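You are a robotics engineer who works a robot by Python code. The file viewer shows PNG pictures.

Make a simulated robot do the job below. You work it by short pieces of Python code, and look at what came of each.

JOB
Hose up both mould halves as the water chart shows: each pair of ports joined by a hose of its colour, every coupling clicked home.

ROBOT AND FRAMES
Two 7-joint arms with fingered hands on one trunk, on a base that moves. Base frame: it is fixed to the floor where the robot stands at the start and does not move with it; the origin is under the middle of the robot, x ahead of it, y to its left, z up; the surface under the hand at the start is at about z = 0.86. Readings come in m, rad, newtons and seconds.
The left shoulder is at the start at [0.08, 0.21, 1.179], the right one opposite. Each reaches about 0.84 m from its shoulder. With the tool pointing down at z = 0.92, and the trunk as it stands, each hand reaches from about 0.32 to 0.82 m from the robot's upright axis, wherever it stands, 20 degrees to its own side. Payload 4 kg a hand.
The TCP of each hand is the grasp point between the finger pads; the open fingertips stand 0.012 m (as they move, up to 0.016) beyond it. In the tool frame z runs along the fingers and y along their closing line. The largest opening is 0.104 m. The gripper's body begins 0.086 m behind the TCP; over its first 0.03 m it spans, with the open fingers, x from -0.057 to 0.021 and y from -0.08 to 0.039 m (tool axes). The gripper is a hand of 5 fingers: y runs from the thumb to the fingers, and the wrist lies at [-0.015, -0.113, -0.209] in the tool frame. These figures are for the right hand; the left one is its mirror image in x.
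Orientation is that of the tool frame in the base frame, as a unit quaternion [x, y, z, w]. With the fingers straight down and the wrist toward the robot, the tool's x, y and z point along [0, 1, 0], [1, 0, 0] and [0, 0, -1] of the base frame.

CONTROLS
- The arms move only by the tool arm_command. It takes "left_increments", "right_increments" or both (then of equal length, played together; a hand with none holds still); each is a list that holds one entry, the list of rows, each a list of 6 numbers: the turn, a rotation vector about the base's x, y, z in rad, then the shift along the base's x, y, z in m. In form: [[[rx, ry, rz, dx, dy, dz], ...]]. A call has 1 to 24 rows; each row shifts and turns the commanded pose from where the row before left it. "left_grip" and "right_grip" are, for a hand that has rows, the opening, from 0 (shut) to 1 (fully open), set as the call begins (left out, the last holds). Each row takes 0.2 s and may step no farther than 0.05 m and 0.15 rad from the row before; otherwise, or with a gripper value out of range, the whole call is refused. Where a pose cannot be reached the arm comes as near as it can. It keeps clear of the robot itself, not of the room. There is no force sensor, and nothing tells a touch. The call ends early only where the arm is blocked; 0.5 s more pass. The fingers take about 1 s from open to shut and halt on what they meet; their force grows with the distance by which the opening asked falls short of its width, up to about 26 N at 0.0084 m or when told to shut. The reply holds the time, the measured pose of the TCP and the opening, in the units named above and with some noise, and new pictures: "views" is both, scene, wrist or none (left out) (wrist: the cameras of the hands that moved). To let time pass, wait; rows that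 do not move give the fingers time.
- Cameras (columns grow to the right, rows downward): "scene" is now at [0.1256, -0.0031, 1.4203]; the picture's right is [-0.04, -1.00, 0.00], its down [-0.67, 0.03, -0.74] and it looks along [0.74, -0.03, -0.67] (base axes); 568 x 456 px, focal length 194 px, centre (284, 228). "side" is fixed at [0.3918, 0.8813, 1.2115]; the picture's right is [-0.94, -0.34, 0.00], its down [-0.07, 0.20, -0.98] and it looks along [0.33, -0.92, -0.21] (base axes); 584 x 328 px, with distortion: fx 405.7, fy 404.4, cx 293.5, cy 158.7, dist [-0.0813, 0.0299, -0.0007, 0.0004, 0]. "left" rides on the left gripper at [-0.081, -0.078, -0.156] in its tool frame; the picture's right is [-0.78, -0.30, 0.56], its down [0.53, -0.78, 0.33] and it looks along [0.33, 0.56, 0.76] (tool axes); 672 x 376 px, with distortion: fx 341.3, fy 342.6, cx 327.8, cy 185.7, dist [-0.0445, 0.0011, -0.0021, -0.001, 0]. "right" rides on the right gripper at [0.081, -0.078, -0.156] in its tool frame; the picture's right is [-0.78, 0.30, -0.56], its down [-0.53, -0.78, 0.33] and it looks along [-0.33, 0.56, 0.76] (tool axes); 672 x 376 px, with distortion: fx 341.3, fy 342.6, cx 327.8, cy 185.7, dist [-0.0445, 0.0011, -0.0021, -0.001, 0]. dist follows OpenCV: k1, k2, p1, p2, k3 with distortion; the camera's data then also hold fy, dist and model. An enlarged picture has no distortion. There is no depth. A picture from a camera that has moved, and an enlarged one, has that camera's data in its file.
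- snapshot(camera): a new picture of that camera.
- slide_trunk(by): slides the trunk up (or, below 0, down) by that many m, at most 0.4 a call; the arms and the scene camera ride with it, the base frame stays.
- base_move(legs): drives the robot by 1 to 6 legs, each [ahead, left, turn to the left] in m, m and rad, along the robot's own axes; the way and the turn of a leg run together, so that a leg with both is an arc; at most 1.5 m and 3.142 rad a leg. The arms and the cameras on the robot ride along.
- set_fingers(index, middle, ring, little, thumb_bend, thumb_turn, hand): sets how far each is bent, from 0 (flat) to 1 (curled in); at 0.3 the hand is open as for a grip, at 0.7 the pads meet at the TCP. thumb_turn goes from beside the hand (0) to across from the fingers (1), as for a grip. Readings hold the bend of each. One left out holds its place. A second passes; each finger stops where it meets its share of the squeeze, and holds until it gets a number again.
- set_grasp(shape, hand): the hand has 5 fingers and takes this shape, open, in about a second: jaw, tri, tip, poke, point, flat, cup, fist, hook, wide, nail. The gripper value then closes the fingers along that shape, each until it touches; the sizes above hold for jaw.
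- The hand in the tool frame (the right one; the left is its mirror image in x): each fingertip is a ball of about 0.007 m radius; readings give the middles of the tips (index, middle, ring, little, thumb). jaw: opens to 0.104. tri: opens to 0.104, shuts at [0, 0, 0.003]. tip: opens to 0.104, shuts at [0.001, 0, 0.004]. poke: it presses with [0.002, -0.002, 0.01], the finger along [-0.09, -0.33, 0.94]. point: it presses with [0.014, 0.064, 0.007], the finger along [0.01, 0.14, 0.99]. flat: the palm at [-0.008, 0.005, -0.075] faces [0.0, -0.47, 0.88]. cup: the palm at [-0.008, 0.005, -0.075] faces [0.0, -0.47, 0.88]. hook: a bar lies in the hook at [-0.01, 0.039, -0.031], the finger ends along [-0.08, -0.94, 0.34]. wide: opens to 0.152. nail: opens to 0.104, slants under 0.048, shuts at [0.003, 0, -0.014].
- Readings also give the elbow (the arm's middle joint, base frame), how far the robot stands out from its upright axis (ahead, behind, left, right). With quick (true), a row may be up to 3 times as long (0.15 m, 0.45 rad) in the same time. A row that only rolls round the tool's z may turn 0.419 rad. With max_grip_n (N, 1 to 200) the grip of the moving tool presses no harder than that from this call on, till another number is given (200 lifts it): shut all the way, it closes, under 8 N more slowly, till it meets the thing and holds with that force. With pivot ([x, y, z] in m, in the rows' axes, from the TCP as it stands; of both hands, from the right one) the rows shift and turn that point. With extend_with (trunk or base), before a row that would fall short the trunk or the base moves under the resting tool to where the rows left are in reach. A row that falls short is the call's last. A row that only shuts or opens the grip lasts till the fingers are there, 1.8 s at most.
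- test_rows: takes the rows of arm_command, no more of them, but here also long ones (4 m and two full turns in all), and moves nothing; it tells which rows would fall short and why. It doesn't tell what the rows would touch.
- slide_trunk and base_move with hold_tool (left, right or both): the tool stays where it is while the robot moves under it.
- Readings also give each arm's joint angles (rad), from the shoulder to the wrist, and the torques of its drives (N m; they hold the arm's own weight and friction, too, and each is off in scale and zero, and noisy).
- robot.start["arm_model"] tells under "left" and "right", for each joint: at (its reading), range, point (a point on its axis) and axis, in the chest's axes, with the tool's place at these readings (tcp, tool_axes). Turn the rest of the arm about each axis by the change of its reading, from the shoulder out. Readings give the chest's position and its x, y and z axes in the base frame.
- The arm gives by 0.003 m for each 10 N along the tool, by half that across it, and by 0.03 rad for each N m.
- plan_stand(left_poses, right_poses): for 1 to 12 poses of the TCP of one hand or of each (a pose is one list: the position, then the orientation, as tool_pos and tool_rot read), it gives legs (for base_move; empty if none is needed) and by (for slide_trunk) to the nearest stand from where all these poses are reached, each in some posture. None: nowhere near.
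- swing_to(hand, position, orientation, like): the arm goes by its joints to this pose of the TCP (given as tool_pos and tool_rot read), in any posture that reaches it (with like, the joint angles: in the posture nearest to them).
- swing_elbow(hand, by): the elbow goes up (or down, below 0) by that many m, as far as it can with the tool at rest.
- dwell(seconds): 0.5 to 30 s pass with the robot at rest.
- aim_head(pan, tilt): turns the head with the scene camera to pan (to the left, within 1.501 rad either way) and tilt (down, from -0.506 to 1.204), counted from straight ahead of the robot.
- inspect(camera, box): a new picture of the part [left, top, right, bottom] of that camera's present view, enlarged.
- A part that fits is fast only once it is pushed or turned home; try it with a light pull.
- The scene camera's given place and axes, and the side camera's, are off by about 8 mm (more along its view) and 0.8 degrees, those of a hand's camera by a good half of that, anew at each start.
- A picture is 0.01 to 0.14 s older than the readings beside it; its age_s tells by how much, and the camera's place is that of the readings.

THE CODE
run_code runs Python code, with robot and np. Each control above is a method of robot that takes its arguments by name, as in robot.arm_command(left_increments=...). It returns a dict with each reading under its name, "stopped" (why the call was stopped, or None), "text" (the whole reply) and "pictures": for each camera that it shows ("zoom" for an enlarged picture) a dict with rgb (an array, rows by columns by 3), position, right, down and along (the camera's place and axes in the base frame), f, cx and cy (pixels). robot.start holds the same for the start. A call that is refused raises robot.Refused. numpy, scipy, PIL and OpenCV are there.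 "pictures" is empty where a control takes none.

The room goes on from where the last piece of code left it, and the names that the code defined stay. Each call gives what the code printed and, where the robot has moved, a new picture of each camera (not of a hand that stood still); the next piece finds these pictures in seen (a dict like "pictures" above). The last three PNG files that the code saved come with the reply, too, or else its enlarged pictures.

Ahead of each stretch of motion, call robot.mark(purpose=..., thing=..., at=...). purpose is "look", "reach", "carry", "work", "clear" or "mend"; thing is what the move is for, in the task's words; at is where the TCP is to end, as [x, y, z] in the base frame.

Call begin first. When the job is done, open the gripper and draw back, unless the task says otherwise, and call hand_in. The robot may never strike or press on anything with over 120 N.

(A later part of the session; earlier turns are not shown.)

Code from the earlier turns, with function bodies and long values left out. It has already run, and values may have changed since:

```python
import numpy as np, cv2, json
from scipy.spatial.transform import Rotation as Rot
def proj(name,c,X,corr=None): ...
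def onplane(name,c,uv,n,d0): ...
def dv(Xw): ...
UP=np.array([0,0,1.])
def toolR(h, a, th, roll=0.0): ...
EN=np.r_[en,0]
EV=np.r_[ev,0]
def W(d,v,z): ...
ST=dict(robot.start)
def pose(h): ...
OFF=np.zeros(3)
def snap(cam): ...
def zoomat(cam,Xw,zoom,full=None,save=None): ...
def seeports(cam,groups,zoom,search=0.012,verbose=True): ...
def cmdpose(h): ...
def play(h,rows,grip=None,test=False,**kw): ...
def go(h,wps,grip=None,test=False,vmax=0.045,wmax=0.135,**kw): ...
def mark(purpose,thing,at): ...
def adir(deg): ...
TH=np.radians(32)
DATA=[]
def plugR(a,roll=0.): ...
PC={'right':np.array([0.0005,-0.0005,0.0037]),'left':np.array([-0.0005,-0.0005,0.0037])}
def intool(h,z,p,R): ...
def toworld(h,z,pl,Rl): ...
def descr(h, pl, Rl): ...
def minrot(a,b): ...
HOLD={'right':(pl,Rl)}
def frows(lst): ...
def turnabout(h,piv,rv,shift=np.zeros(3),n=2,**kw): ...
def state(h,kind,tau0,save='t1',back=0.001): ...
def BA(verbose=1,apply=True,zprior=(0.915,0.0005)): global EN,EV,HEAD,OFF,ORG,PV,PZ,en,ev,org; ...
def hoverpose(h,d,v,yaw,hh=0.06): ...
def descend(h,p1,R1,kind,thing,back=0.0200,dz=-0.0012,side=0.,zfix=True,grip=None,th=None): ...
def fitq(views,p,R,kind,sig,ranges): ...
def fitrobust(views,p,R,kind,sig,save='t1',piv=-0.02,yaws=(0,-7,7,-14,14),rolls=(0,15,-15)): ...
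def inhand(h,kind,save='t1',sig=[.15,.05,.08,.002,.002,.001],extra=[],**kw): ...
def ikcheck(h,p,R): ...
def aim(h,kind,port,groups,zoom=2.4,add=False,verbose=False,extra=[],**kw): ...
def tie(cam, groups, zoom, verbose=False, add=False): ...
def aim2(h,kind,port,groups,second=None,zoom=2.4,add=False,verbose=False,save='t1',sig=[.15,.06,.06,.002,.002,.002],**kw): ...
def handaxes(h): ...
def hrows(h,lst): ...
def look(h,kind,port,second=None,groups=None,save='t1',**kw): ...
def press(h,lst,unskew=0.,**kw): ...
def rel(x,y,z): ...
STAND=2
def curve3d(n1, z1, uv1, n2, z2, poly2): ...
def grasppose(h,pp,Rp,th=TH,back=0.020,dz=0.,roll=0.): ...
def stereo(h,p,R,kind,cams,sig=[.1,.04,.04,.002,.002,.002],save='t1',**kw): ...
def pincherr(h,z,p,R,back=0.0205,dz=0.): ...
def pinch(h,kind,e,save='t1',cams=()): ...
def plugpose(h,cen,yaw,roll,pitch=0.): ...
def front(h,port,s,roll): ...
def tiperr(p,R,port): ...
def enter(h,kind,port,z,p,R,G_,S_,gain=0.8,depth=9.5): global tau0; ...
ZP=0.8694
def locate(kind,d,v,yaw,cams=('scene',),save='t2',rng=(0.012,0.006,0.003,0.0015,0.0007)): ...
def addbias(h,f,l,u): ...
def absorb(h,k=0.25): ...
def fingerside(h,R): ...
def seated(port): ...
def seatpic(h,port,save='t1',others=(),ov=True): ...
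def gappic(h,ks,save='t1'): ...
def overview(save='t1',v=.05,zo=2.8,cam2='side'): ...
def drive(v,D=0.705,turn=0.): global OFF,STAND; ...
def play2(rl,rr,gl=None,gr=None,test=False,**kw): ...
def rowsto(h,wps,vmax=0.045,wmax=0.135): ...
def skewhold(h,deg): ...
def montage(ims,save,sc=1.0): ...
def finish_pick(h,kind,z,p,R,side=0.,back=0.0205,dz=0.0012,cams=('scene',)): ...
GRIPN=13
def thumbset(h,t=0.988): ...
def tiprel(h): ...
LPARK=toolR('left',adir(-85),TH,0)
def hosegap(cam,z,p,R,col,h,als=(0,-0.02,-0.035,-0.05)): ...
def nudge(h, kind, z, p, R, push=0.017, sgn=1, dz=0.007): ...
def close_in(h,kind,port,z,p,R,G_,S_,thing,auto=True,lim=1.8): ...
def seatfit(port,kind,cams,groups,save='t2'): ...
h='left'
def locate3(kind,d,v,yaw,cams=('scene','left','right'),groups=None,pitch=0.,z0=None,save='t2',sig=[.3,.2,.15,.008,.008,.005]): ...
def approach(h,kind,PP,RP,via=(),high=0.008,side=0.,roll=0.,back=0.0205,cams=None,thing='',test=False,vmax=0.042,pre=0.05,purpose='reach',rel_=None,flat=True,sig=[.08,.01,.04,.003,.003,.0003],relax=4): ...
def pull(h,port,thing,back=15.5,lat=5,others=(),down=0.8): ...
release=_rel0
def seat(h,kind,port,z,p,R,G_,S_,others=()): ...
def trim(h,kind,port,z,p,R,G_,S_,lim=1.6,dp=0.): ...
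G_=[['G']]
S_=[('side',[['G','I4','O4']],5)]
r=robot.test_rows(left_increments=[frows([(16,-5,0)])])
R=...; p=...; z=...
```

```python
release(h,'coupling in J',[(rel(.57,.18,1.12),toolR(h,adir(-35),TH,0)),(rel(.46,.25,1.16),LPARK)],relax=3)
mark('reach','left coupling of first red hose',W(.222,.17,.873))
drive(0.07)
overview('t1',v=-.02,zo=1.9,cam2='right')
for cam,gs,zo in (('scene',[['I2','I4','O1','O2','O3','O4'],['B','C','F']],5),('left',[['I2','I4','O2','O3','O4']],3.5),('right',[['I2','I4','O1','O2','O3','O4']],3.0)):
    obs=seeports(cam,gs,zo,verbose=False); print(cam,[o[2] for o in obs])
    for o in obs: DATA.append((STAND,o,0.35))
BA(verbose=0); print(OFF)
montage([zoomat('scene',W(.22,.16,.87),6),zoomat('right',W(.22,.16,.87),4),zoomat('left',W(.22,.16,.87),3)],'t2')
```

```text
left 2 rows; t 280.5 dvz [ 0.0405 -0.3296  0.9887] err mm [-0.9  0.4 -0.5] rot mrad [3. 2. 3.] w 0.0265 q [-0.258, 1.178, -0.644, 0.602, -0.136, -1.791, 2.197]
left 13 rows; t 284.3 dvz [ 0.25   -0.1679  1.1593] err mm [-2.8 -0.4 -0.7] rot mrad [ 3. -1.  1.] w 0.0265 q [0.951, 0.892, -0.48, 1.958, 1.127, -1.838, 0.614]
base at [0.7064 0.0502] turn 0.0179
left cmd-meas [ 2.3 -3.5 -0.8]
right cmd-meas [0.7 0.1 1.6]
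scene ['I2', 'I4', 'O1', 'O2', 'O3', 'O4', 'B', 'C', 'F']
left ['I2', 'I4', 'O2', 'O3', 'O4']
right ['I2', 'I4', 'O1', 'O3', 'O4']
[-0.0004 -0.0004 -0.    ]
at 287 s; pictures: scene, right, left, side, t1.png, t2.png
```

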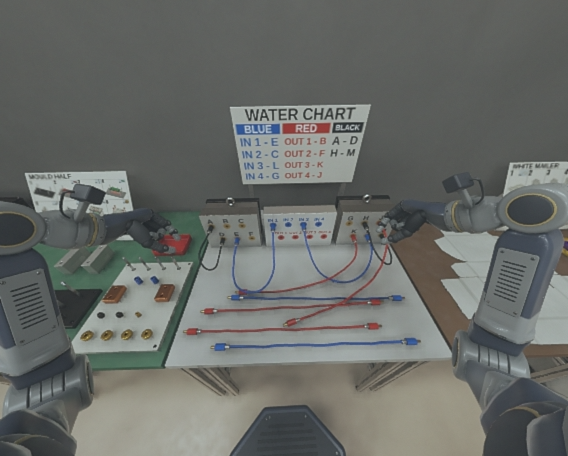

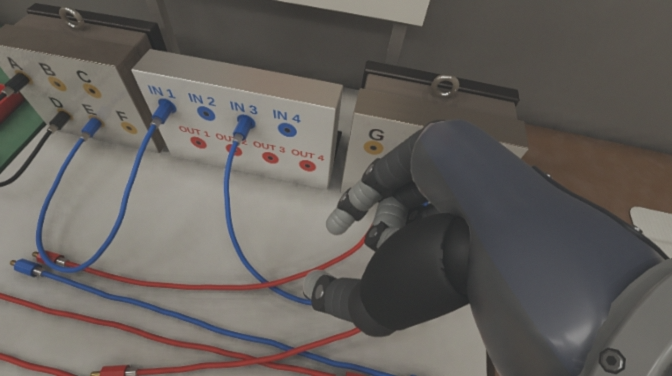

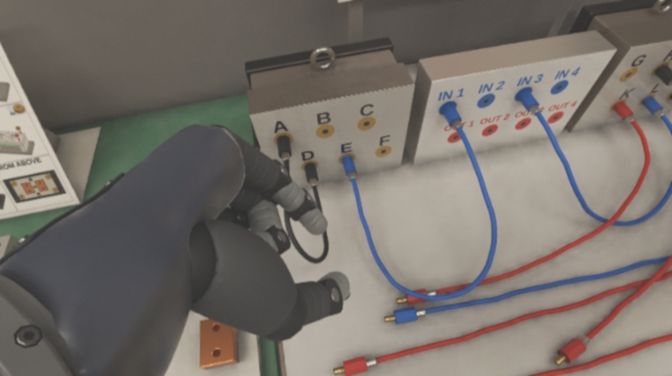

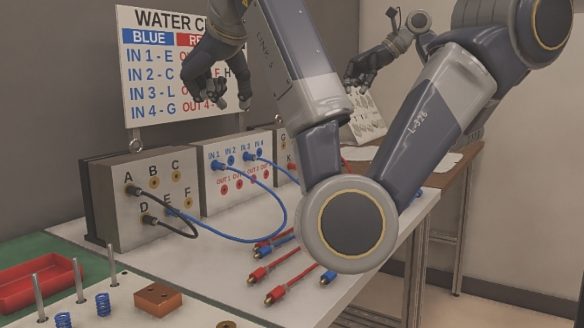

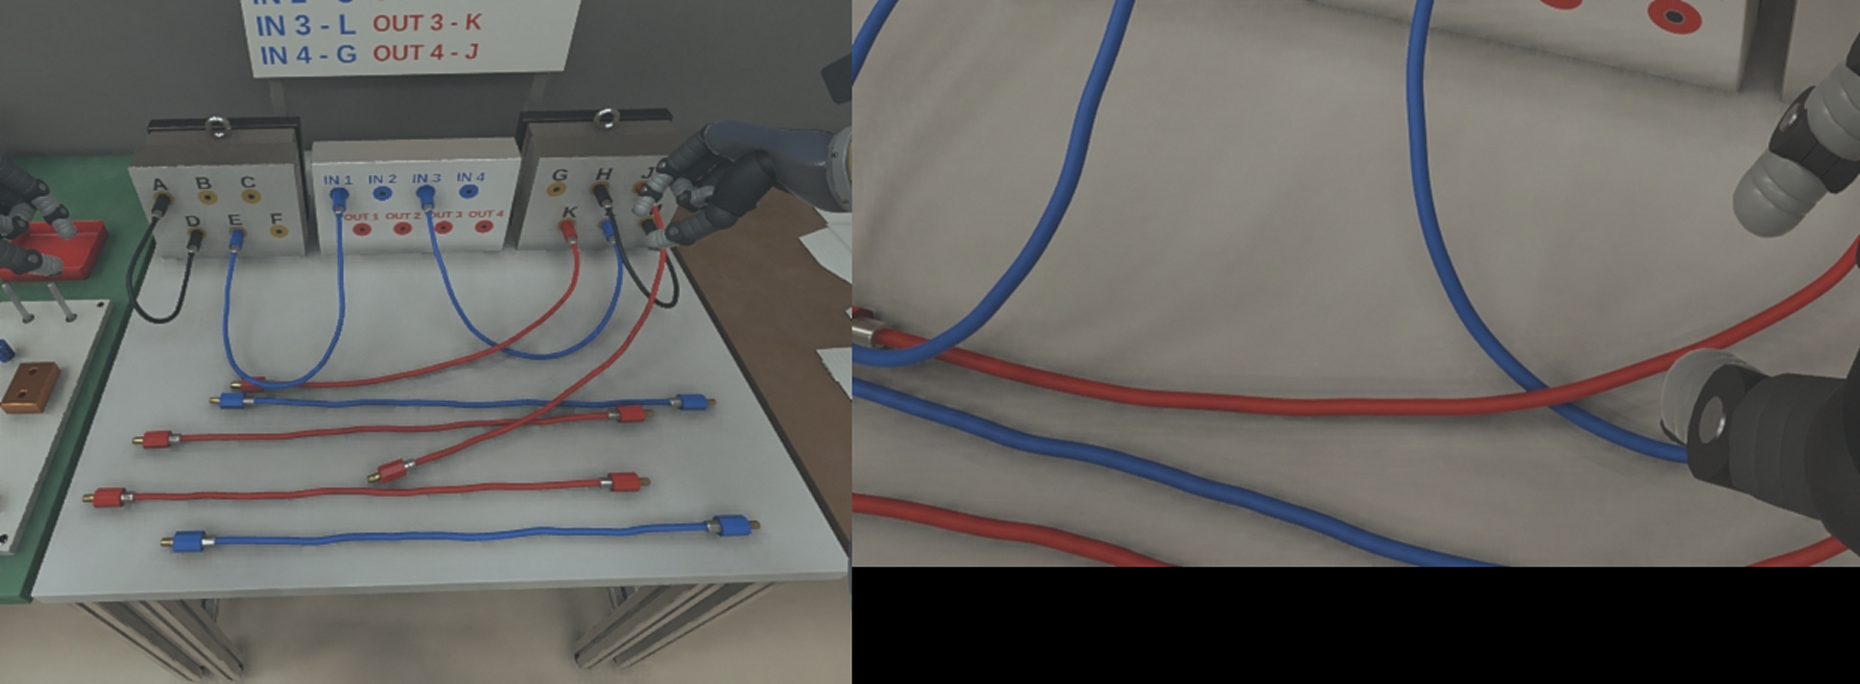

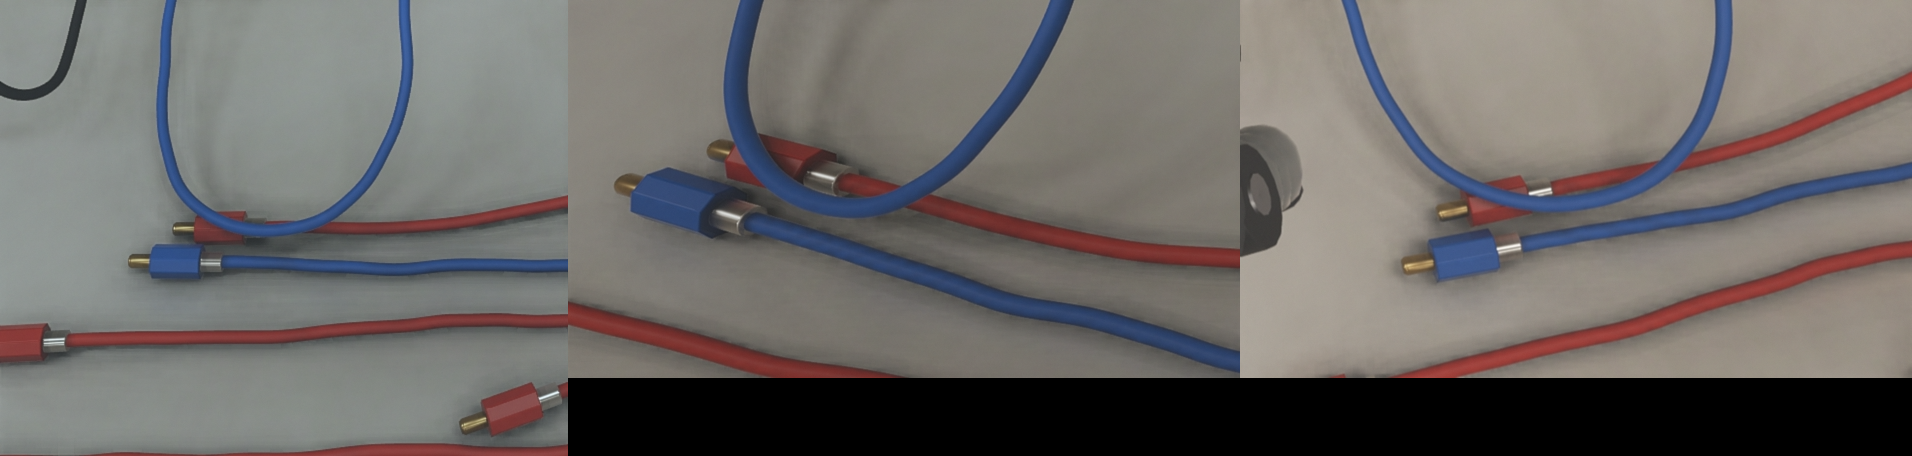

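```python
from scipy import ndimage as ndi
def cmask(z,col):
    im=z['rgb'].astype(float); r,g,b=im[...,0],im[...,1],im[...,2]
    return {'red':(r>g*1.6)&(r>b*1.6),'blue':(b>r*1.5),'black':(r+g+b<170)}[col]
def hose3d(views,col,uvs,zr=(0.862,1.0)):
    c0,z0=views[0]; D0=ndi.distance_transform_edt(cmask(z0,col)); out=[]
    Ds=[(c,z,ndi.gaussian_filter(ndi.distance_transform_edt(cmask(z,col)),1.0)) for c,z in views[1:]]
    for u,v in uvs:
        w_=D0[v-7:v+8,u-7:u+8]; yy,xx=np.mgrid[-7:8,-7:8]; k=np.argmax(w_-0.08*np.hypot(yy,xx)); u2,v2=u+xx.ravel()[k],v+yy.ravel()[k]
        zs=np.arange(*zr,0.0005); X=np.array([onplane(c0,z0,(u2,v2),UP,q) for q in zs]); s=np.zeros(len(zs))
        for c,z,D in Ds:
            uv=proj(c,z,X); s+=np.minimum(ndi.map_coordinates(D,[uv[:,1],uv[:,0]],order=1),12)**0.5
        out.append(dv(X[np.argmax(s)]))
    return np.array(out)
h='right'
vs=[(c,zoomat(c,W(.22,.16,.87),zo)) for c,zo in(('scene',6),('right',4),('left',3))]
print(hose3d(vs,'blue',[(165,140),(185,195),(215,220),(270,230),(320,222),(360,195),(395,140),(407,70)],zr=(.872,.96)).round(4))
print(np.array([dv(onplane('scene',vs[0][1],uv,UP,.8645)) for uv in[(300,228),(360,228),(420,225),(480,217),(550,205),(260,265),(320,267),(400,270),(480,266)]]).round(4))
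PP,RP=locate('red',.222,.19,90,cams=('scene','left','right'),save='t2')
```

```text
[[0.1705 0.2351 0.8885]
 [0.2054 0.218  0.8825]
 [0.2214 0.198  0.8835]
 [0.2339 0.1641 0.8905]
 [0.2334 0.1362 0.899 ]
 [0.2218 0.1142 0.908 ]
 [0.1979 0.0953 0.9245]
 [0.1638 0.0853 0.942 ]]
[[0.2184 0.1512 0.8645]
 [0.2194 0.1157 0.8645]
 [0.2185 0.0803 0.8645]
 [0.2143 0.0446 0.8645]
 [0.2076 0.0024 0.8645]
 [0.241  0.1724 0.8645]
 [0.2433 0.1377 0.8645]
 [0.2464 0.0916 0.8645]
 [0.2453 0.0456 0.8645]]
plug [0.2204 0.196  0.8701] yaw 89.9 pitch -0.0 x [-180.3    0.9   -1.1    6.    -1.6    0.7] sd [14.4  4.6  3.4  0.1  0.1  0.1] [('scene', 61, 31, 1.0), ('left', 117, 107, 0.28), ('right', 104, 89, 0.58)]
at 287 s; pictures: t2.png
```

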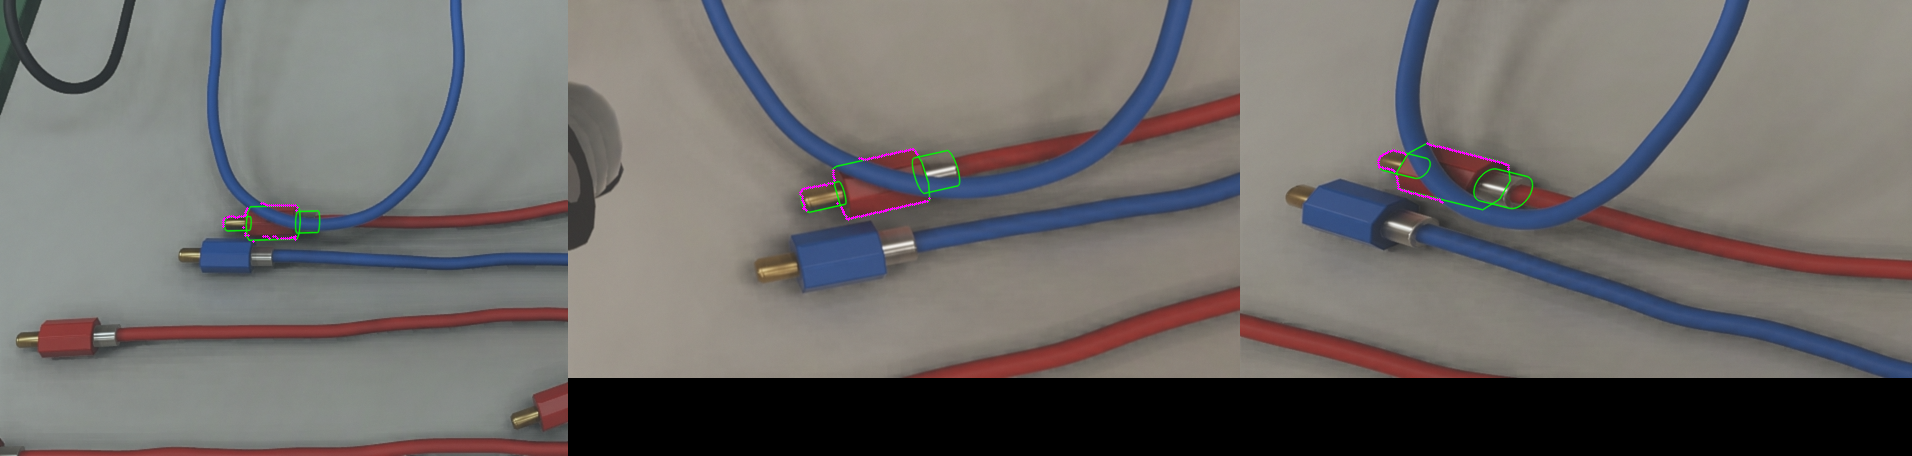

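```python
PP=W(.2204,.196,ZP); RP=plugR(adir(90))
pg,Rg=grasppose(h,PP,RP,back=0.0205,dz=0.0012)
p1=pg-EV*0.105+UP*0.012+EN*0.003
w=[(p1+UP*0.06-EV*0.03,Rg),(p1,Rg)]
print(ikcheck(h,p1,Rg),ikcheck(h,pg,Rg))
mark('reach','left coupling of first red hose',pg)
go(h,w,grip=0.12,vmax=0.042); absorb(h)
print(ST[h+'_fingertips'][0],ST[h+'_fingertips'][4])
z=zoomat(h,PP,4.5)
p,R=fitrobust([(h,z)],PP,RP@Rot.from_rotvec([-.18,0,0]).as_matrix(),'red',[.15,.005,.03,.003,.003,.0003],save='t1',yaws=(0,))
print('pinch err',(np.array([EN,EV,UP])@pincherr(h,z,p,R,0.0205,0.0012)*1000).round(1))
```

```text
(array([ 0.48,  0.23, -0.93,  1.66,  0.3 , -0.98,  0.67]), np.float64(0.0), np.float64(0.91)) (array([ 0.12,  0.43, -0.98,  1.46,  0.1 , -0.91,  1.15]), np.float64(0.0), np.float64(1.1))
right 11 rows; t 290.7 dvz [0.2177 0.0702 0.8835] err mm [-0.8  2.1 -2. ] rot mrad [-2. -6. -1.] w 0.0117 q [0.476, 0.202, -0.908, 1.676, 0.279, -0.972, 0.644]
[0.0009, 0.0129, 0.0043] [0.0, -0.0138, 0.0025]
  scores [49, 64, 73, 59]
plug [0.2194 0.1957 0.87  ] yaw 89.5 pitch -0.1 x [-5.8  0.7  0.  -0.1  0.   0.1] sd [18.1  3.8  2.3  0.2  0.1  0.3] [('right', 109, 92, 0.26)]
pinch err [ -2.3 103.6  -8.9]
at 291 s; pictures: scene, right, side, t1.png
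```

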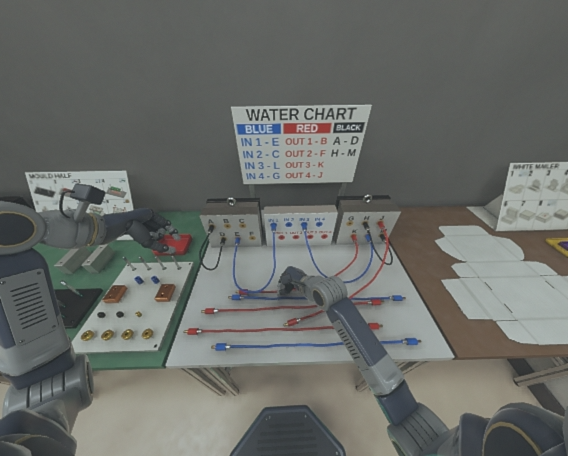

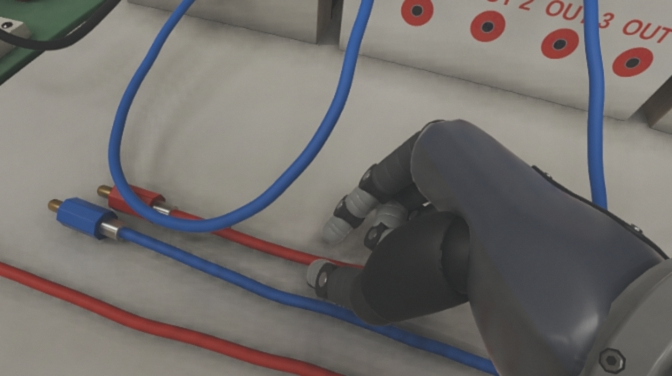

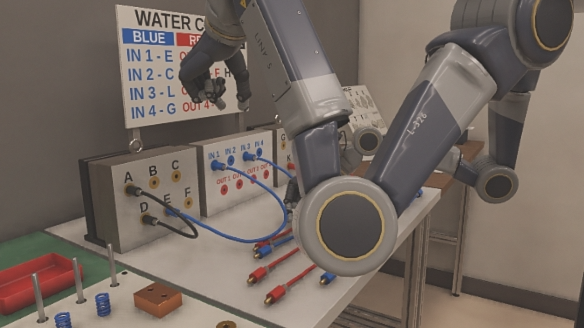

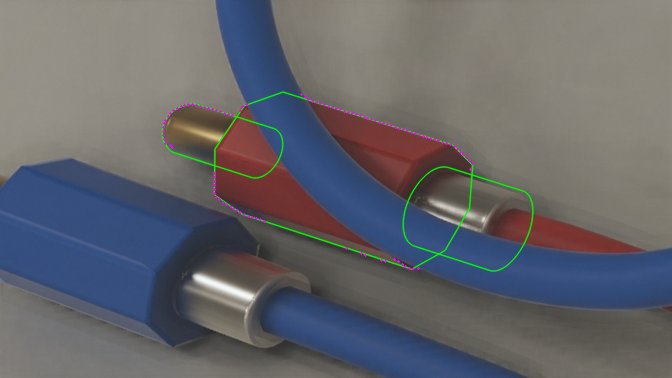

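```python
e=pincherr(h,z,p,R,0.0205,0.0012)+EN*0.0015+UP*0.004-EV*0.005
pc_,Rc=cmdpose(h); ez=UP*e[2]
go(h,[(pc_+(e-ez)*0.3+ez,Rc),(pc_+e,Rc)],vmax=0.02)
z=zoomat(h,p,3.6)
p,R=fitrobust([(h,z)],p,R,'red',[.2,.005,.06,.003,.003,.0003],save='t1',yaws=(0,-5,5))
HOLD[h]=intool(h,z,p,R); descr(h,*HOLD[h])
print('pinch err',(np.array([EN,EV,UP])@pincherr(h,z,p,R,0.0205,0.0012)*1000).round(1))
montage([zoomat('left',p,3.5),zoomat('scene',p,6)],'t2')
```

```text
right 6 rows; t 292.4 dvz [0.2185 0.1679 0.8809] err mm [-0.6  0.7  0.8] rot mrad [ 1. -2. -5.] w 0.012 q [0.126, 0.4, -0.946, 1.506, 0.096, -0.935, 1.108]
  scores [23, 22, 42, 22]
plug [0.2161 0.1955 0.8705] yaw 87.0 pitch 0.1 x [ 3.5  0.1 -3.  -0.  -0.  -0. ] sd [30.7  5.   9.3  0.2  0.2  0.3] [('right', 49, 45, 0.1)]
  in hand: pinch at (along,side,up) mm [-25.3   0.4   7.7] lean 31.8 skew 2.8 roll 6.2
pinch err [-0.2  4.8 -6.4]
at 292 s; pictures: scene, right, side, t1.png, t2.png
```

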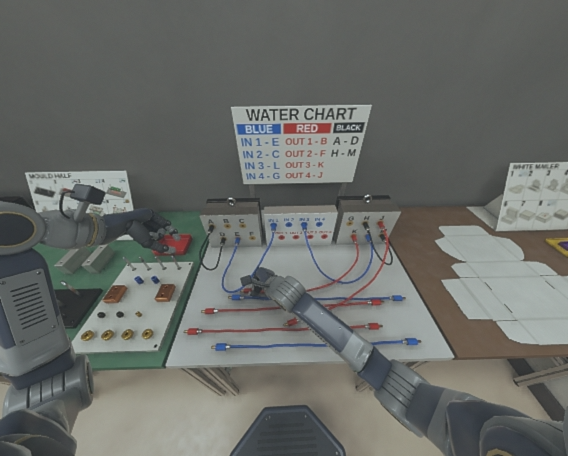

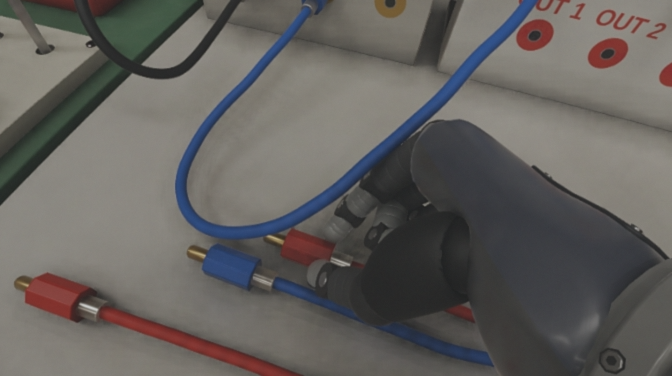

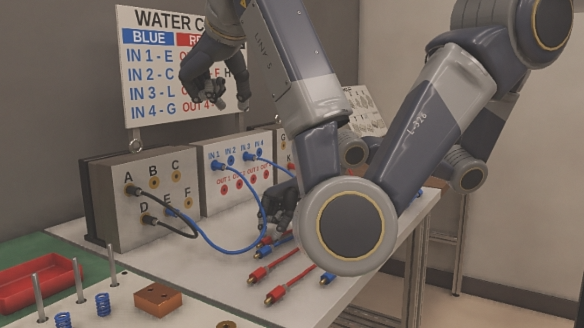

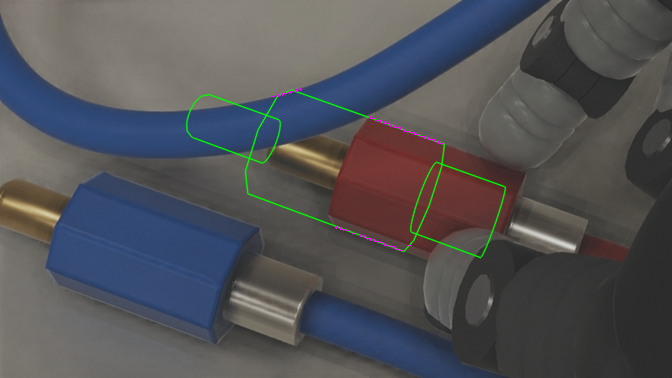

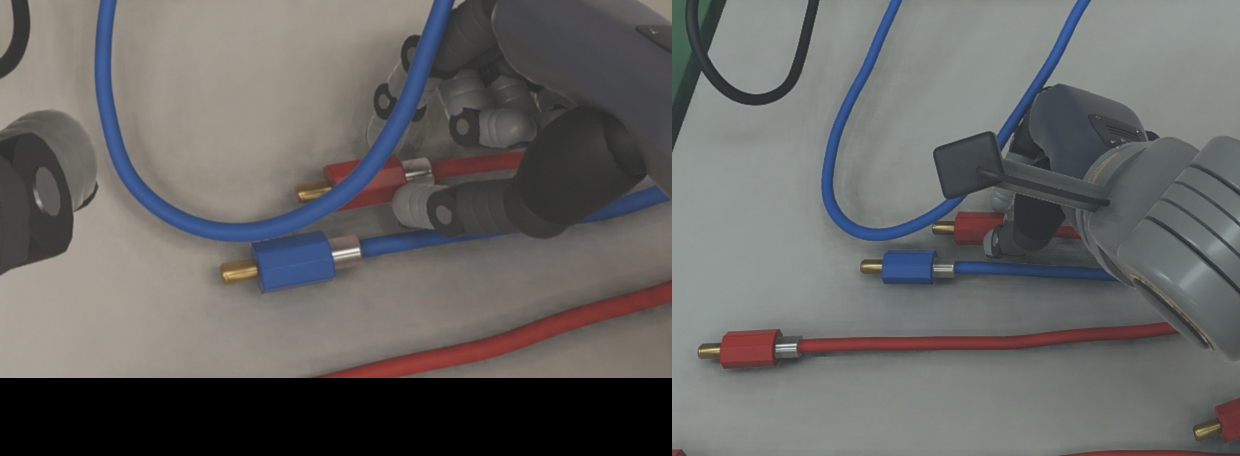

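```python
p0=W(.217,.180,ZP); z=zoomat(h,p0,3.6)
p,R=fitrobust([(h,z)],p0,plugR(adir(88)),'red',[.3,.005,.08,.005,.004,.0003],save='t1',yaws=(0,-5,5))
HOLD[h]=intool(h,z,p,R); descr(h,*HOLD[h])
print('pinch err',(np.array([EN,EV,UP])@pincherr(h,z,p,R,0.0205,0.0012)*1000).round(1))
hosegap('left',zoomat('left',p,5),p,R,'blue',h)
```

```text
scores [87, 87, 88, 70]
plug [0.2165 0.181  0.8694] yaw 87.4 pitch 0.4 x [-2.6 -0.8  0.8  0.   0.  -0. ] sd [34.9  4.9  3.1  0.1  0.1  0.3] [('right', 121, 107, 0.2)]
  in hand: pinch at (along,side,up) mm [-10.7  -0.7   8.7] lean 31.5 skew 2.4 roll -4.6
pinch err [-0.4 -9.7 -7.6]
   left blue (offset to finger side, width): [(0, [(-24.7, 6.3), (2.0, 8.1)]), (-0.02, [(-25.5, 4.8), (19.1, 9.9)]), (-0.035, [(36.3, 12.6)]), (-0.05, [])]
at 292 s; pictures: t1.png
```

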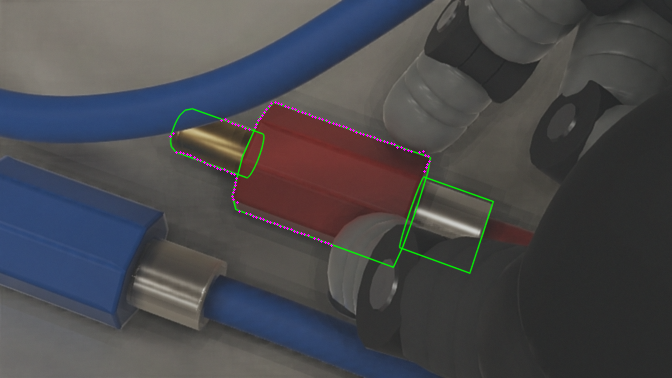

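```python
def finish_pick(h,kind,z,p,R,side=0.,back=0.0205,dz=0.0012,cams=(),hfirst=False):
    e=pincherr(h,z,p,R,back,dz); fs=fingerside(h,R); e=e+fs*side; ez=UP*e[2]; eh=e-ez
    _,Rw=pose(h)
    rows=[eh*0.9+ez*0.1,eh*0.1+ez*0.45,ez*0.45] if hfirst else [eh*0.7+ez*0.35,eh*0.3+ez*0.65]
    play(h,[[0,0,0,*r] for r in rows])
    play(h,[[0]*6],grip=0.0,max_grip_n=GRIPN)
    print('  tips',ST[h+'_fingertips'][0],ST[h+'_fingertips'][4],'bend',ST[h+'_bend'])
    pl,Rl=HOLD[h]; pl=pl-Rw.T@e; pl=pl-np.array([0,1,0])*((pl+Rl[:,0]*-0.02)[1]-PC[h][1]); HOLD[h]=(pl,Rl)
    c=snap(h); p,R=toworld(h,c,pl,Rl)
    return stereo(h,p,R,kind,list(cams),sig=[.15,.03,.08,.002,.002,.001],yaws=(0,-7,7,-14,14),rolls=(0,15,-15))
def pick(h,kind,z,p,R,tt=0.988,**kw):
    z,p,R=finish_pick(h,kind,z,p,R,**{'dz':0.0008,**kw}); tiprel(h)
    pl,Rl=HOLD[h]; t=np.array(ST[h+'_fingertips'])[[0,4]]; gap=np.linalg.norm(t[0]-t[1])
    if not 0.0175<gap<0.024: print('  ODD GAP',gap); return z,p,R
    thumbset(h,tt); z,p,R=inhand(h,kind,save='t2',yaws=(0,-7,7,14)); tiprel(h); return z,p,R
z,p,R=pick(h,'red',z,p,R,hfirst=True)
```

```text
right 3 rows; t 293.5 dvz [0.2192 0.1571 0.8731] err mm [-0.9 -0.4  1.1] rot mrad [ 1. -3. -3.] w 0.0125 q [0.166, 0.367, -0.946, 1.506, 0.106, -0.906, 1.059]
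right 1 rows; t 294.4 dvz [0.2178 0.1583 0.8723] err mm [0.6 0.8 0.3] rot mrad [-1. -3. -5.] w 0.0126 q [0.164, 0.367, -0.948, 1.504, 0.105, -0.906, 1.061]
  tips [0.0001, 0.0128, 0.0037] [0.0014, -0.013, 0.0032] bend [0.65, 0.97, 0.99, 1.0, 0.65, 1.0]
  scores [23, 23, 24, 23]
plug [0.2165 0.1819 0.8675] yaw 88.1 pitch 0.4 x [-10.9   1.3  -4.9  -0.   -0.   -0. ] sd [142.   24.1  22.8   0.2   0.7   0.8] [('right', 31, 26, 0.07)]
  in hand: pinch at (along,side,up) mm [-20.9  -0.1   0.9] lean 31.5 skew 1.8 roll 11.2
  index, thumb centre in coupling axes (along, finger side, up): [[-20.8, 13.5, 0.6], [-20.8, -12.3, 1.7]]
  ODD GAP 0.025837569545141045
at 294 s; pictures: scene, right, side, t1.png
```

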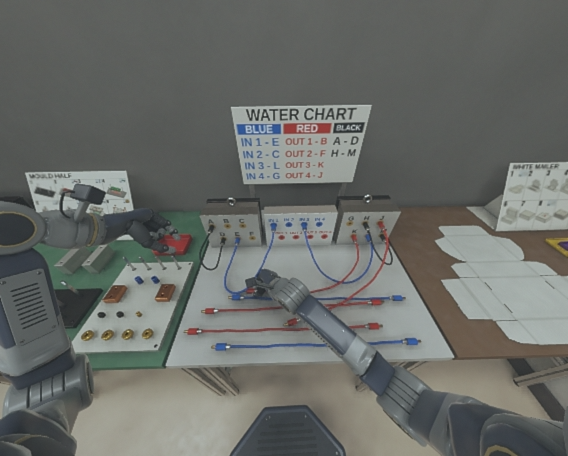

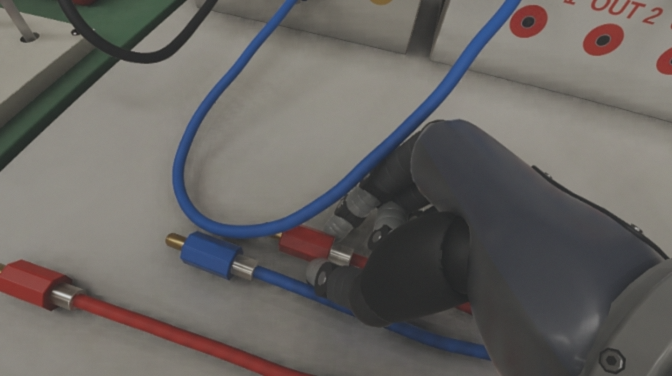

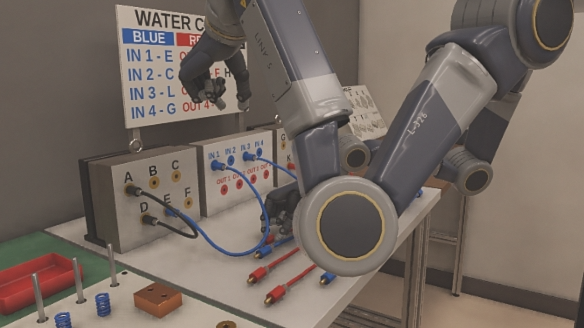

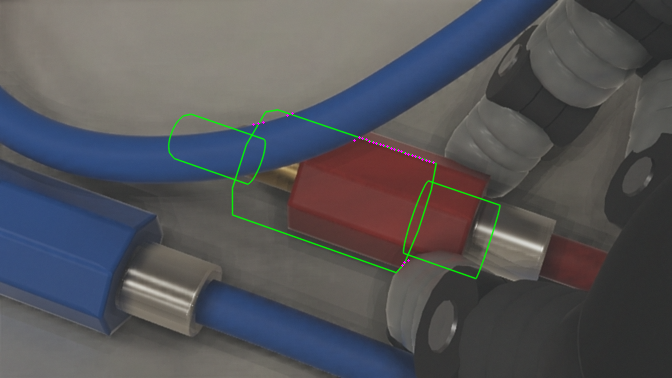

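```python
mark('mend','grip on left coupling of first red hose',cmdpose(h)[0]-EV*0.009)
play(h,[[0,0,0,*(UP*0.001)]],grip=0.19)
p0=W(.216,.172,ZP); z=zoomat(h,p0,3.6)
p,R=fitrobust([(h,z)],p0,plugR(adir(87)),'red',[.3,.005,.08,.005,.004,.0003],save='t1',yaws=(0,-5,5))
HOLD[h]=intool(h,z,p,R); descr(h,*HOLD[h]); print(ST[h+'_fingertips'][0],ST[h+'_fingertips'][4])
print('pinch err',(np.array([EN,EV,UP])@pincherr(h,z,p,R,0.0205,0.0012)*1000).round(1))
```

```text
right 1 rows; t 295.1 dvz [0.2174 0.1583 0.8723] err mm [ 1.   0.8 -0.7] rot mrad [-2. -5. -5.] w 0.0179 q [0.164, 0.367, -0.948, 1.504, 0.105, -0.906, 1.061]
  scores [90, 91, 77, 90]
plug [0.2161 0.1708 0.8692] yaw 85.6 pitch 0.4 x [-1.4  0.5 -0.6  0.  -0.  -0. ] sd [9.8 4.7 5.  0.1 0.2 0.3] [('right', 108, 100, 0.13)]
  in hand: pinch at (along,side,up) mm [-11.6   0.9  -0.8] lean 31.6 skew 4.3 roll 16.7
[0.0006, 0.0167, 0.0046] [0.0008, -0.0159, 0.0031]
pinch err [ 0.4 -9.   1.7]
at 296 s; pictures: scene, right, side, t1.png
```

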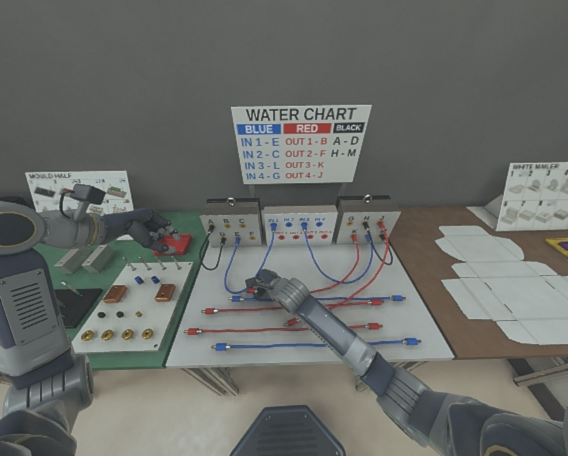

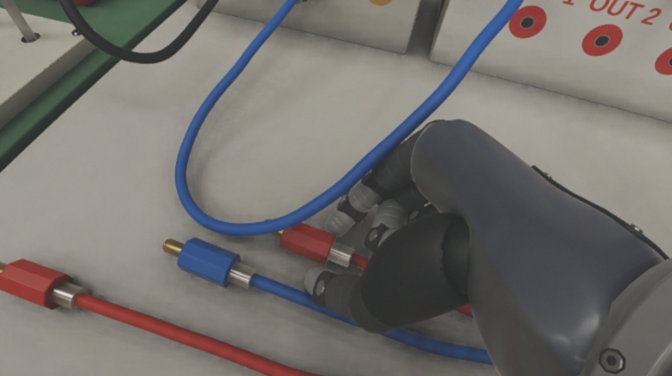

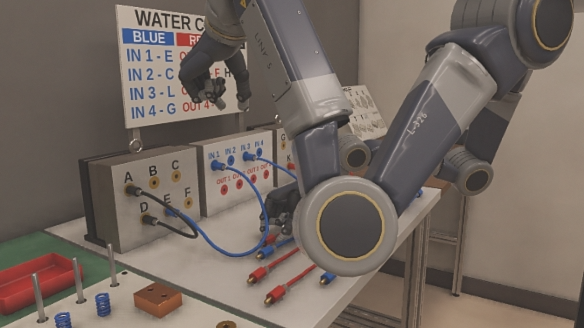

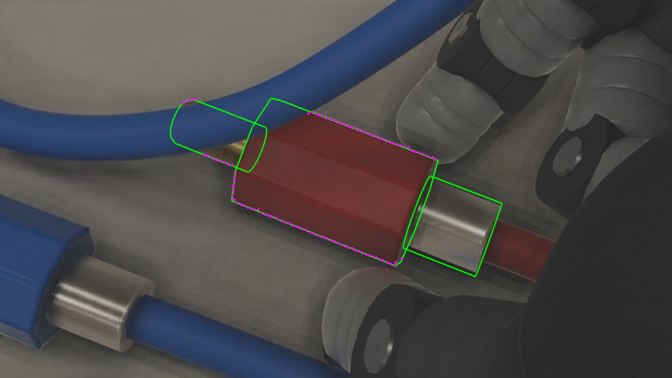

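```python
e=pincherr(h,z,p,R,0.0208,0.0008)
play(h,[[0,0,0,*(e*0.6)],[0,0,0,*(e*0.4)]])
z=zoomat(h,p,3.6)
p,R=fitrobust([(h,z)],p,R,'red',[.3,.005,.08,.005,.004,.0003],save='t1',yaws=(0,-5,5))
HOLD[h]=intool(h,z,p,R); descr(h,*HOLD[h])
e=np.array([EN,EV,UP])@pincherr(h,z,p,R,0.0205,0.0008)*1000; print('pinch err',e.round(1))
def grab(h,kind,tt=0.988):
    play(h,[[0]*6],grip=0.0,max_grip_n=GRIPN)
    t=np.array(ST[h+'_fingertips'])[[0,4]]; gap=np.linalg.norm(t[0]-t[1]); print('  tips',t.tolist())
    z,p,R=inhand(h,kind,save='t1',yaws=(0,-7,7)); tiprel(h)
    if not 0.0175<gap<0.024: print('  ODD GAP',gap); return z,p,R
    thumbset(h,tt); z,p,R=inhand(h,kind,save='t2',yaws=(0,-7,7,14)); tiprel(h); return z,p,R
if np.abs(e).max()<1.6: z,p,R=grab(h,'red')
```

```text
right 2 rows; t 296.4 dvz [0.2184 0.1487 0.8741] err mm [-0.4  0.5 -0.2] rot mrad [-2. -5. -5.] w 0.0224 q [0.201, 0.344, -0.946, 1.532, 0.117, -0.913, 1.018]
  scores [79, 79, 86, 79]
plug [0.2127 0.1715 0.8684] yaw 85.1 pitch 0.4 x [-0.  -0.5  0.1 -0.   0.   0. ] sd [11.7  4.2  5.7  0.1  0.3  0.3] [('right', 127, 106, 0.24)]
  in hand: pinch at (along,side,up) mm [-21.2   3.5   1.3] lean 31.6 skew 4.7 roll 26.1
pinch err [ 2.7  0.5 -1.9]
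at 296 s; pictures: scene, right, side, t1.png
```

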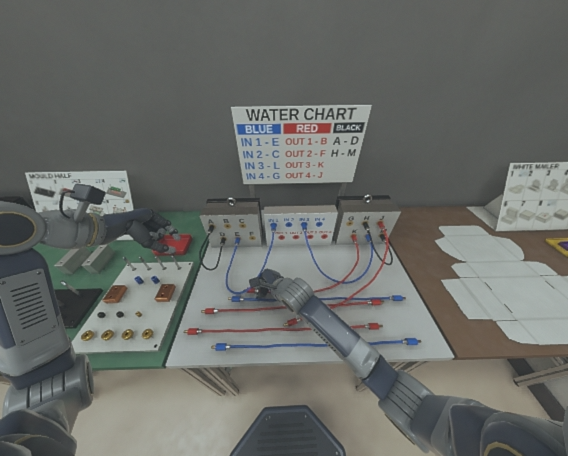

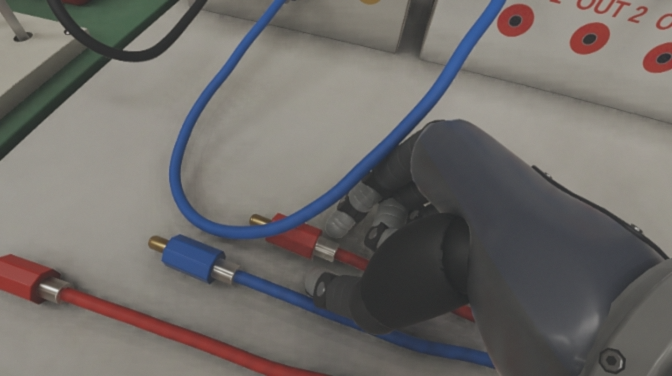

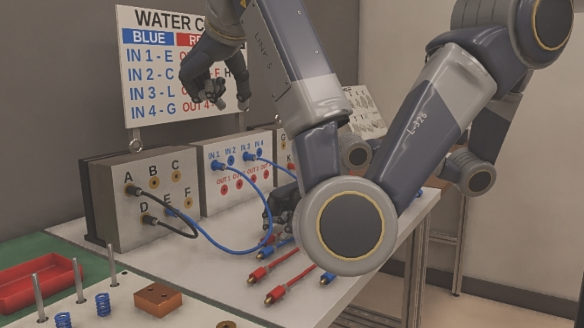

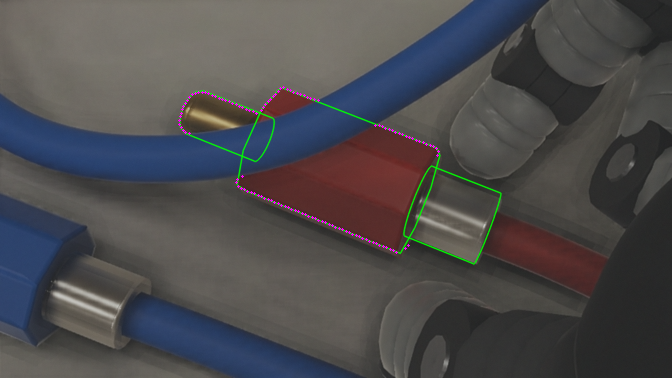

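```python
play(h,frows([(2.8,0.4,-1.0)]))
pl,Rl=HOLD[h]; HOLD[h]=(pl-pose(h)[1].T@(EN*0.0028-UP*0.001),Rl)
z,p,R=grab(h,'red')
w=[plugpose(h,W(.216,.13,.878),86,0,0),plugpose(h,W(.222,.075,.915),80,0,0),plugpose(h,W(.205,.0,.985),58,10,0)]
w+=[plugpose(h,W(.15,-.07,.985),22,32,0),plugpose(h,W(.085,-.07,.935),3,40,0),front(h,'O3',0.020,40)]
for q in w+[front(h,'O3',-0.022,40)]: print(ikcheck(h,*q))
go(h,w,test=True,vmax=0.03,wmax=0.135)
```

```text
right 1 rows; t 297.0 dvz [0.2165 0.1486 0.872 ] err mm [-1.3  0.  -1.3] rot mrad [ 1. -3. -2.] w 0.0195 q [0.195, 0.351, -0.944, 1.52, 0.12, -0.908, 1.019]
right 1 rows; t 299.1 dvz [0.2168 0.1488 0.8723] err mm [-1.6  0.2 -1. ] rot mrad [ 1. -2. -5.] w 0.0013 q [0.194, 0.353, -0.942, 1.52, 0.122, -0.908, 1.021]
  tips [[0.0008, 0.0088, 0.005], [0.0006, -0.0113, 0.0028]]
  scores [84, 85, 84, 82]
plug [0.2149 0.1725 0.8691] yaw 91.0 pitch 2.6 x [ 1.3  0.   0.1  0.  -0.1 -0.1] sd [11.9  8.9 10.2  0.1  0.4  0.4] [('right', 126, 97, 0.19)]
  in hand: pinch at (along,side,up) mm [-21.4   2.4   2.8] lean 29.3 skew -1.1 roll 25.4
  index, thumb centre in coupling axes (along, finger side, up): [[-20.7, 8.3, 2.6], [-21.6, -11.8, 4.5]]
  thumb set: tips [0.001, 0.0079, 0.0047] [0.0035, -0.0106, 0.0044] w 0.0052
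  scores [23, 21, 23, 21]
plug [0.212  0.1753 0.8661] yaw 91.1 pitch 7.0 x [  6.5 -13.1  20.2   0.1  -0.3  -0.2] sd [71.1 12.  24.1  0.2  1.   0.5] [('right', 61, 34, 0.78)]
  in hand: pinch at (along,side,up) mm [-23.1   6.3   2.8] lean 24.9 skew -1.1 roll 37.6
  index, thumb centre in coupling axes (along, finger side, up): [[-22.3, 5.1, 5.4], [-19.8, -13.3, 6.7]]
(array([ 0.23,  0.33, -0.93,  1.64,  0.01, -1.11,  1.02]), np.float64(0.0), np.float64(0.9))
(array([ 0.36,  0.25, -0.91,  1.84, -0.01, -1.26,  0.96]), np.float64(0.0), np.float64(0.73))
(array([ 0.32,  0.48, -0.75,  1.94,  0.08, -1.73,  1.27]), np.float64(0.0), np.float64(0.28))
(array([ 0.33,  0.65, -0.55,  1.7 ,  0.26, -1.89,  1.78]), np.float64(0.0), np.float64(0.11))
(array([ 0.19,  0.66, -0.41,  1.4 ,  0.2 , -1.68,  2.07]), np.float64(0.0), np.float64(0.32))
(array([ 0.1 ,  0.73, -0.38,  1.2 ,  0.17, -1.57,  2.13]), np.float64(0.0), np.float64(0.44))
(array([ 0.07,  0.87, -0.36,  0.96,  0.2 , -1.47,  2.1 ]), np.float64(0.0), np.float64(0.54))
19 every row is in reach
right fingertips at the last pose, as now bent (base frame): [[0.791, -0.088, 0.915], [0.752, -0.105, 0.964], [0.734, -0.099, 0.965], [0.721, -0.096, 0.965], [0.796, -0.076, 0.929]]
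at 300 s; pictures: scene, right, side, t1.png, t2.png
```

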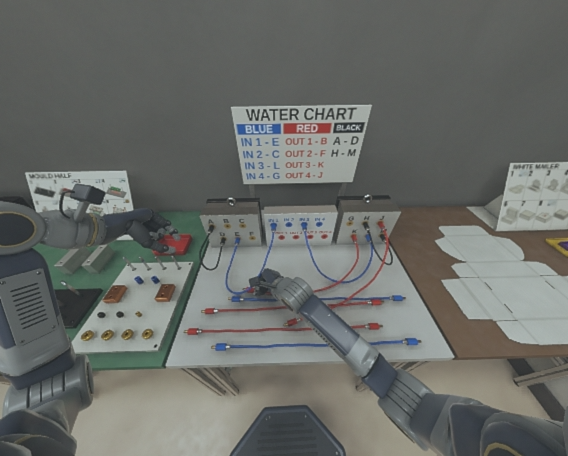

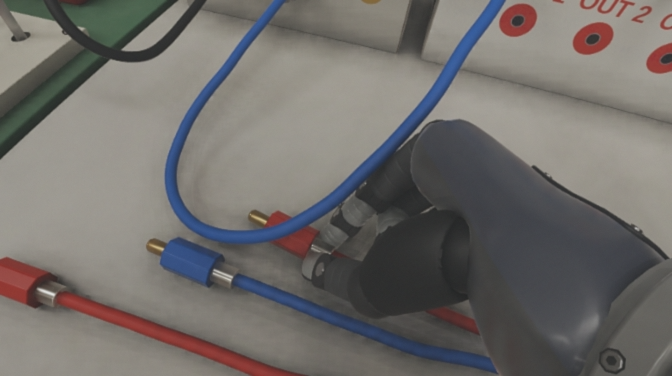

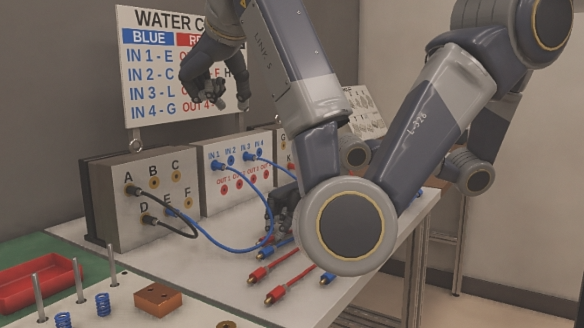

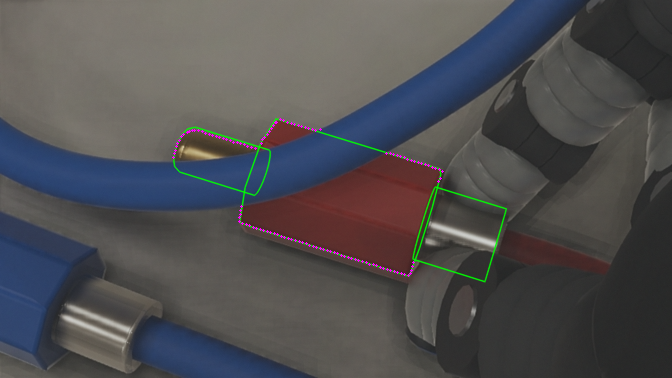

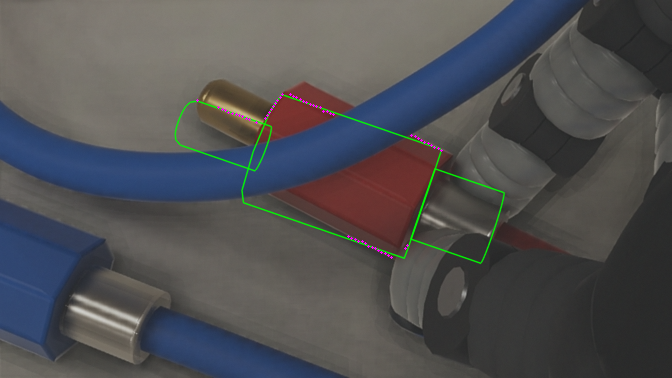

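```python
pt,Rt=pose(h); mid=pt+Rt@np.array(ST[h+'_fingertips'])[[0,4]].mean(0)
a=adir(80)*np.cos(.06)+UP*np.sin(.06); p0=mid+a*0.0212-UP*0.001
fl=tie('left',[['B','C','F'],['I2','O2','O3']],3.2)
z=zoomat(h,p0,3.6); zl=fl(zoomat('left',p0,6))
best=[]
for ro in (0,15,30):
    p,R=fitrobust([(h,z)],p0,plugR(a,np.radians(ro)),'red',[.2,.06,.08,.002,.002,.001],save='t1',yaws=(0,-4,4),rolls=(0,))
p,R=fitrobust([(h,z),('left',zl)],p,R,'red',[.2,.06,.08,.002,.002,.002],save='t1',yaws=(0,),rolls=(0,15,-15))
HOLD[h]=intool(h,z,p,R); descr(h,*HOLD[h]); tiprel(h)
```

```text
tie left ['B', 'C', 'F', 'I2', 'O2', 'O3'] shift [-0.6 -0.1 -0.6] rot [-0.1  0.6  0.4] res 0.4
  scores [96, 91]
plug [0.212  0.1738 0.8692] yaw 79.4 pitch -0.3 x [14.2  2.4 -0.7  0.  -0.  -0.1] sd [39.1 10.6  3.9  0.2  0.2  0.6] [('right', 127, 113, 0.23)]
  scores [90, 95]
plug [0.212  0.1738 0.8693] yaw 79.5 pitch -0.2 x [16.9  0.6 -0.1  0.  -0.  -0. ] sd [39.4 11.2  4.1  0.2  0.2  0.6] [('right', 127, 112, 0.25)]
  scores [96, 92]
plug [0.2119 0.1739 0.8691] yaw 79.5 pitch -0.2 x [10.7  1.  -2.5 -0.   0.   0. ] sd [41.5  5.4 10.4  0.3  0.6  0.3] [('right', 127, 111, 0.23)]
  scores [53, 79, 81, 70]
plug [0.2148 0.1722 0.8749] yaw 78.9 pitch -1.8 x [-16.2   4.2  -4.5  -0.    0.2   0.2] sd [ 7.7  8.2 10.2  0.1  0.2  0.2] [('right', 120, 96, 0.26), ('left', 116, 70, 0.4)]
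  in hand: pinch at (along,side,up) mm [-19.9  -6.4  -3.6] lean 33.8 skew 11.0 roll 28.0
  index, thumb centre in coupling axes (along, finger side, up): [[-17.4, 11.9, -6.8], [-19.0, -6.6, -5.2]]
at 300 s; pictures: t1.png
```

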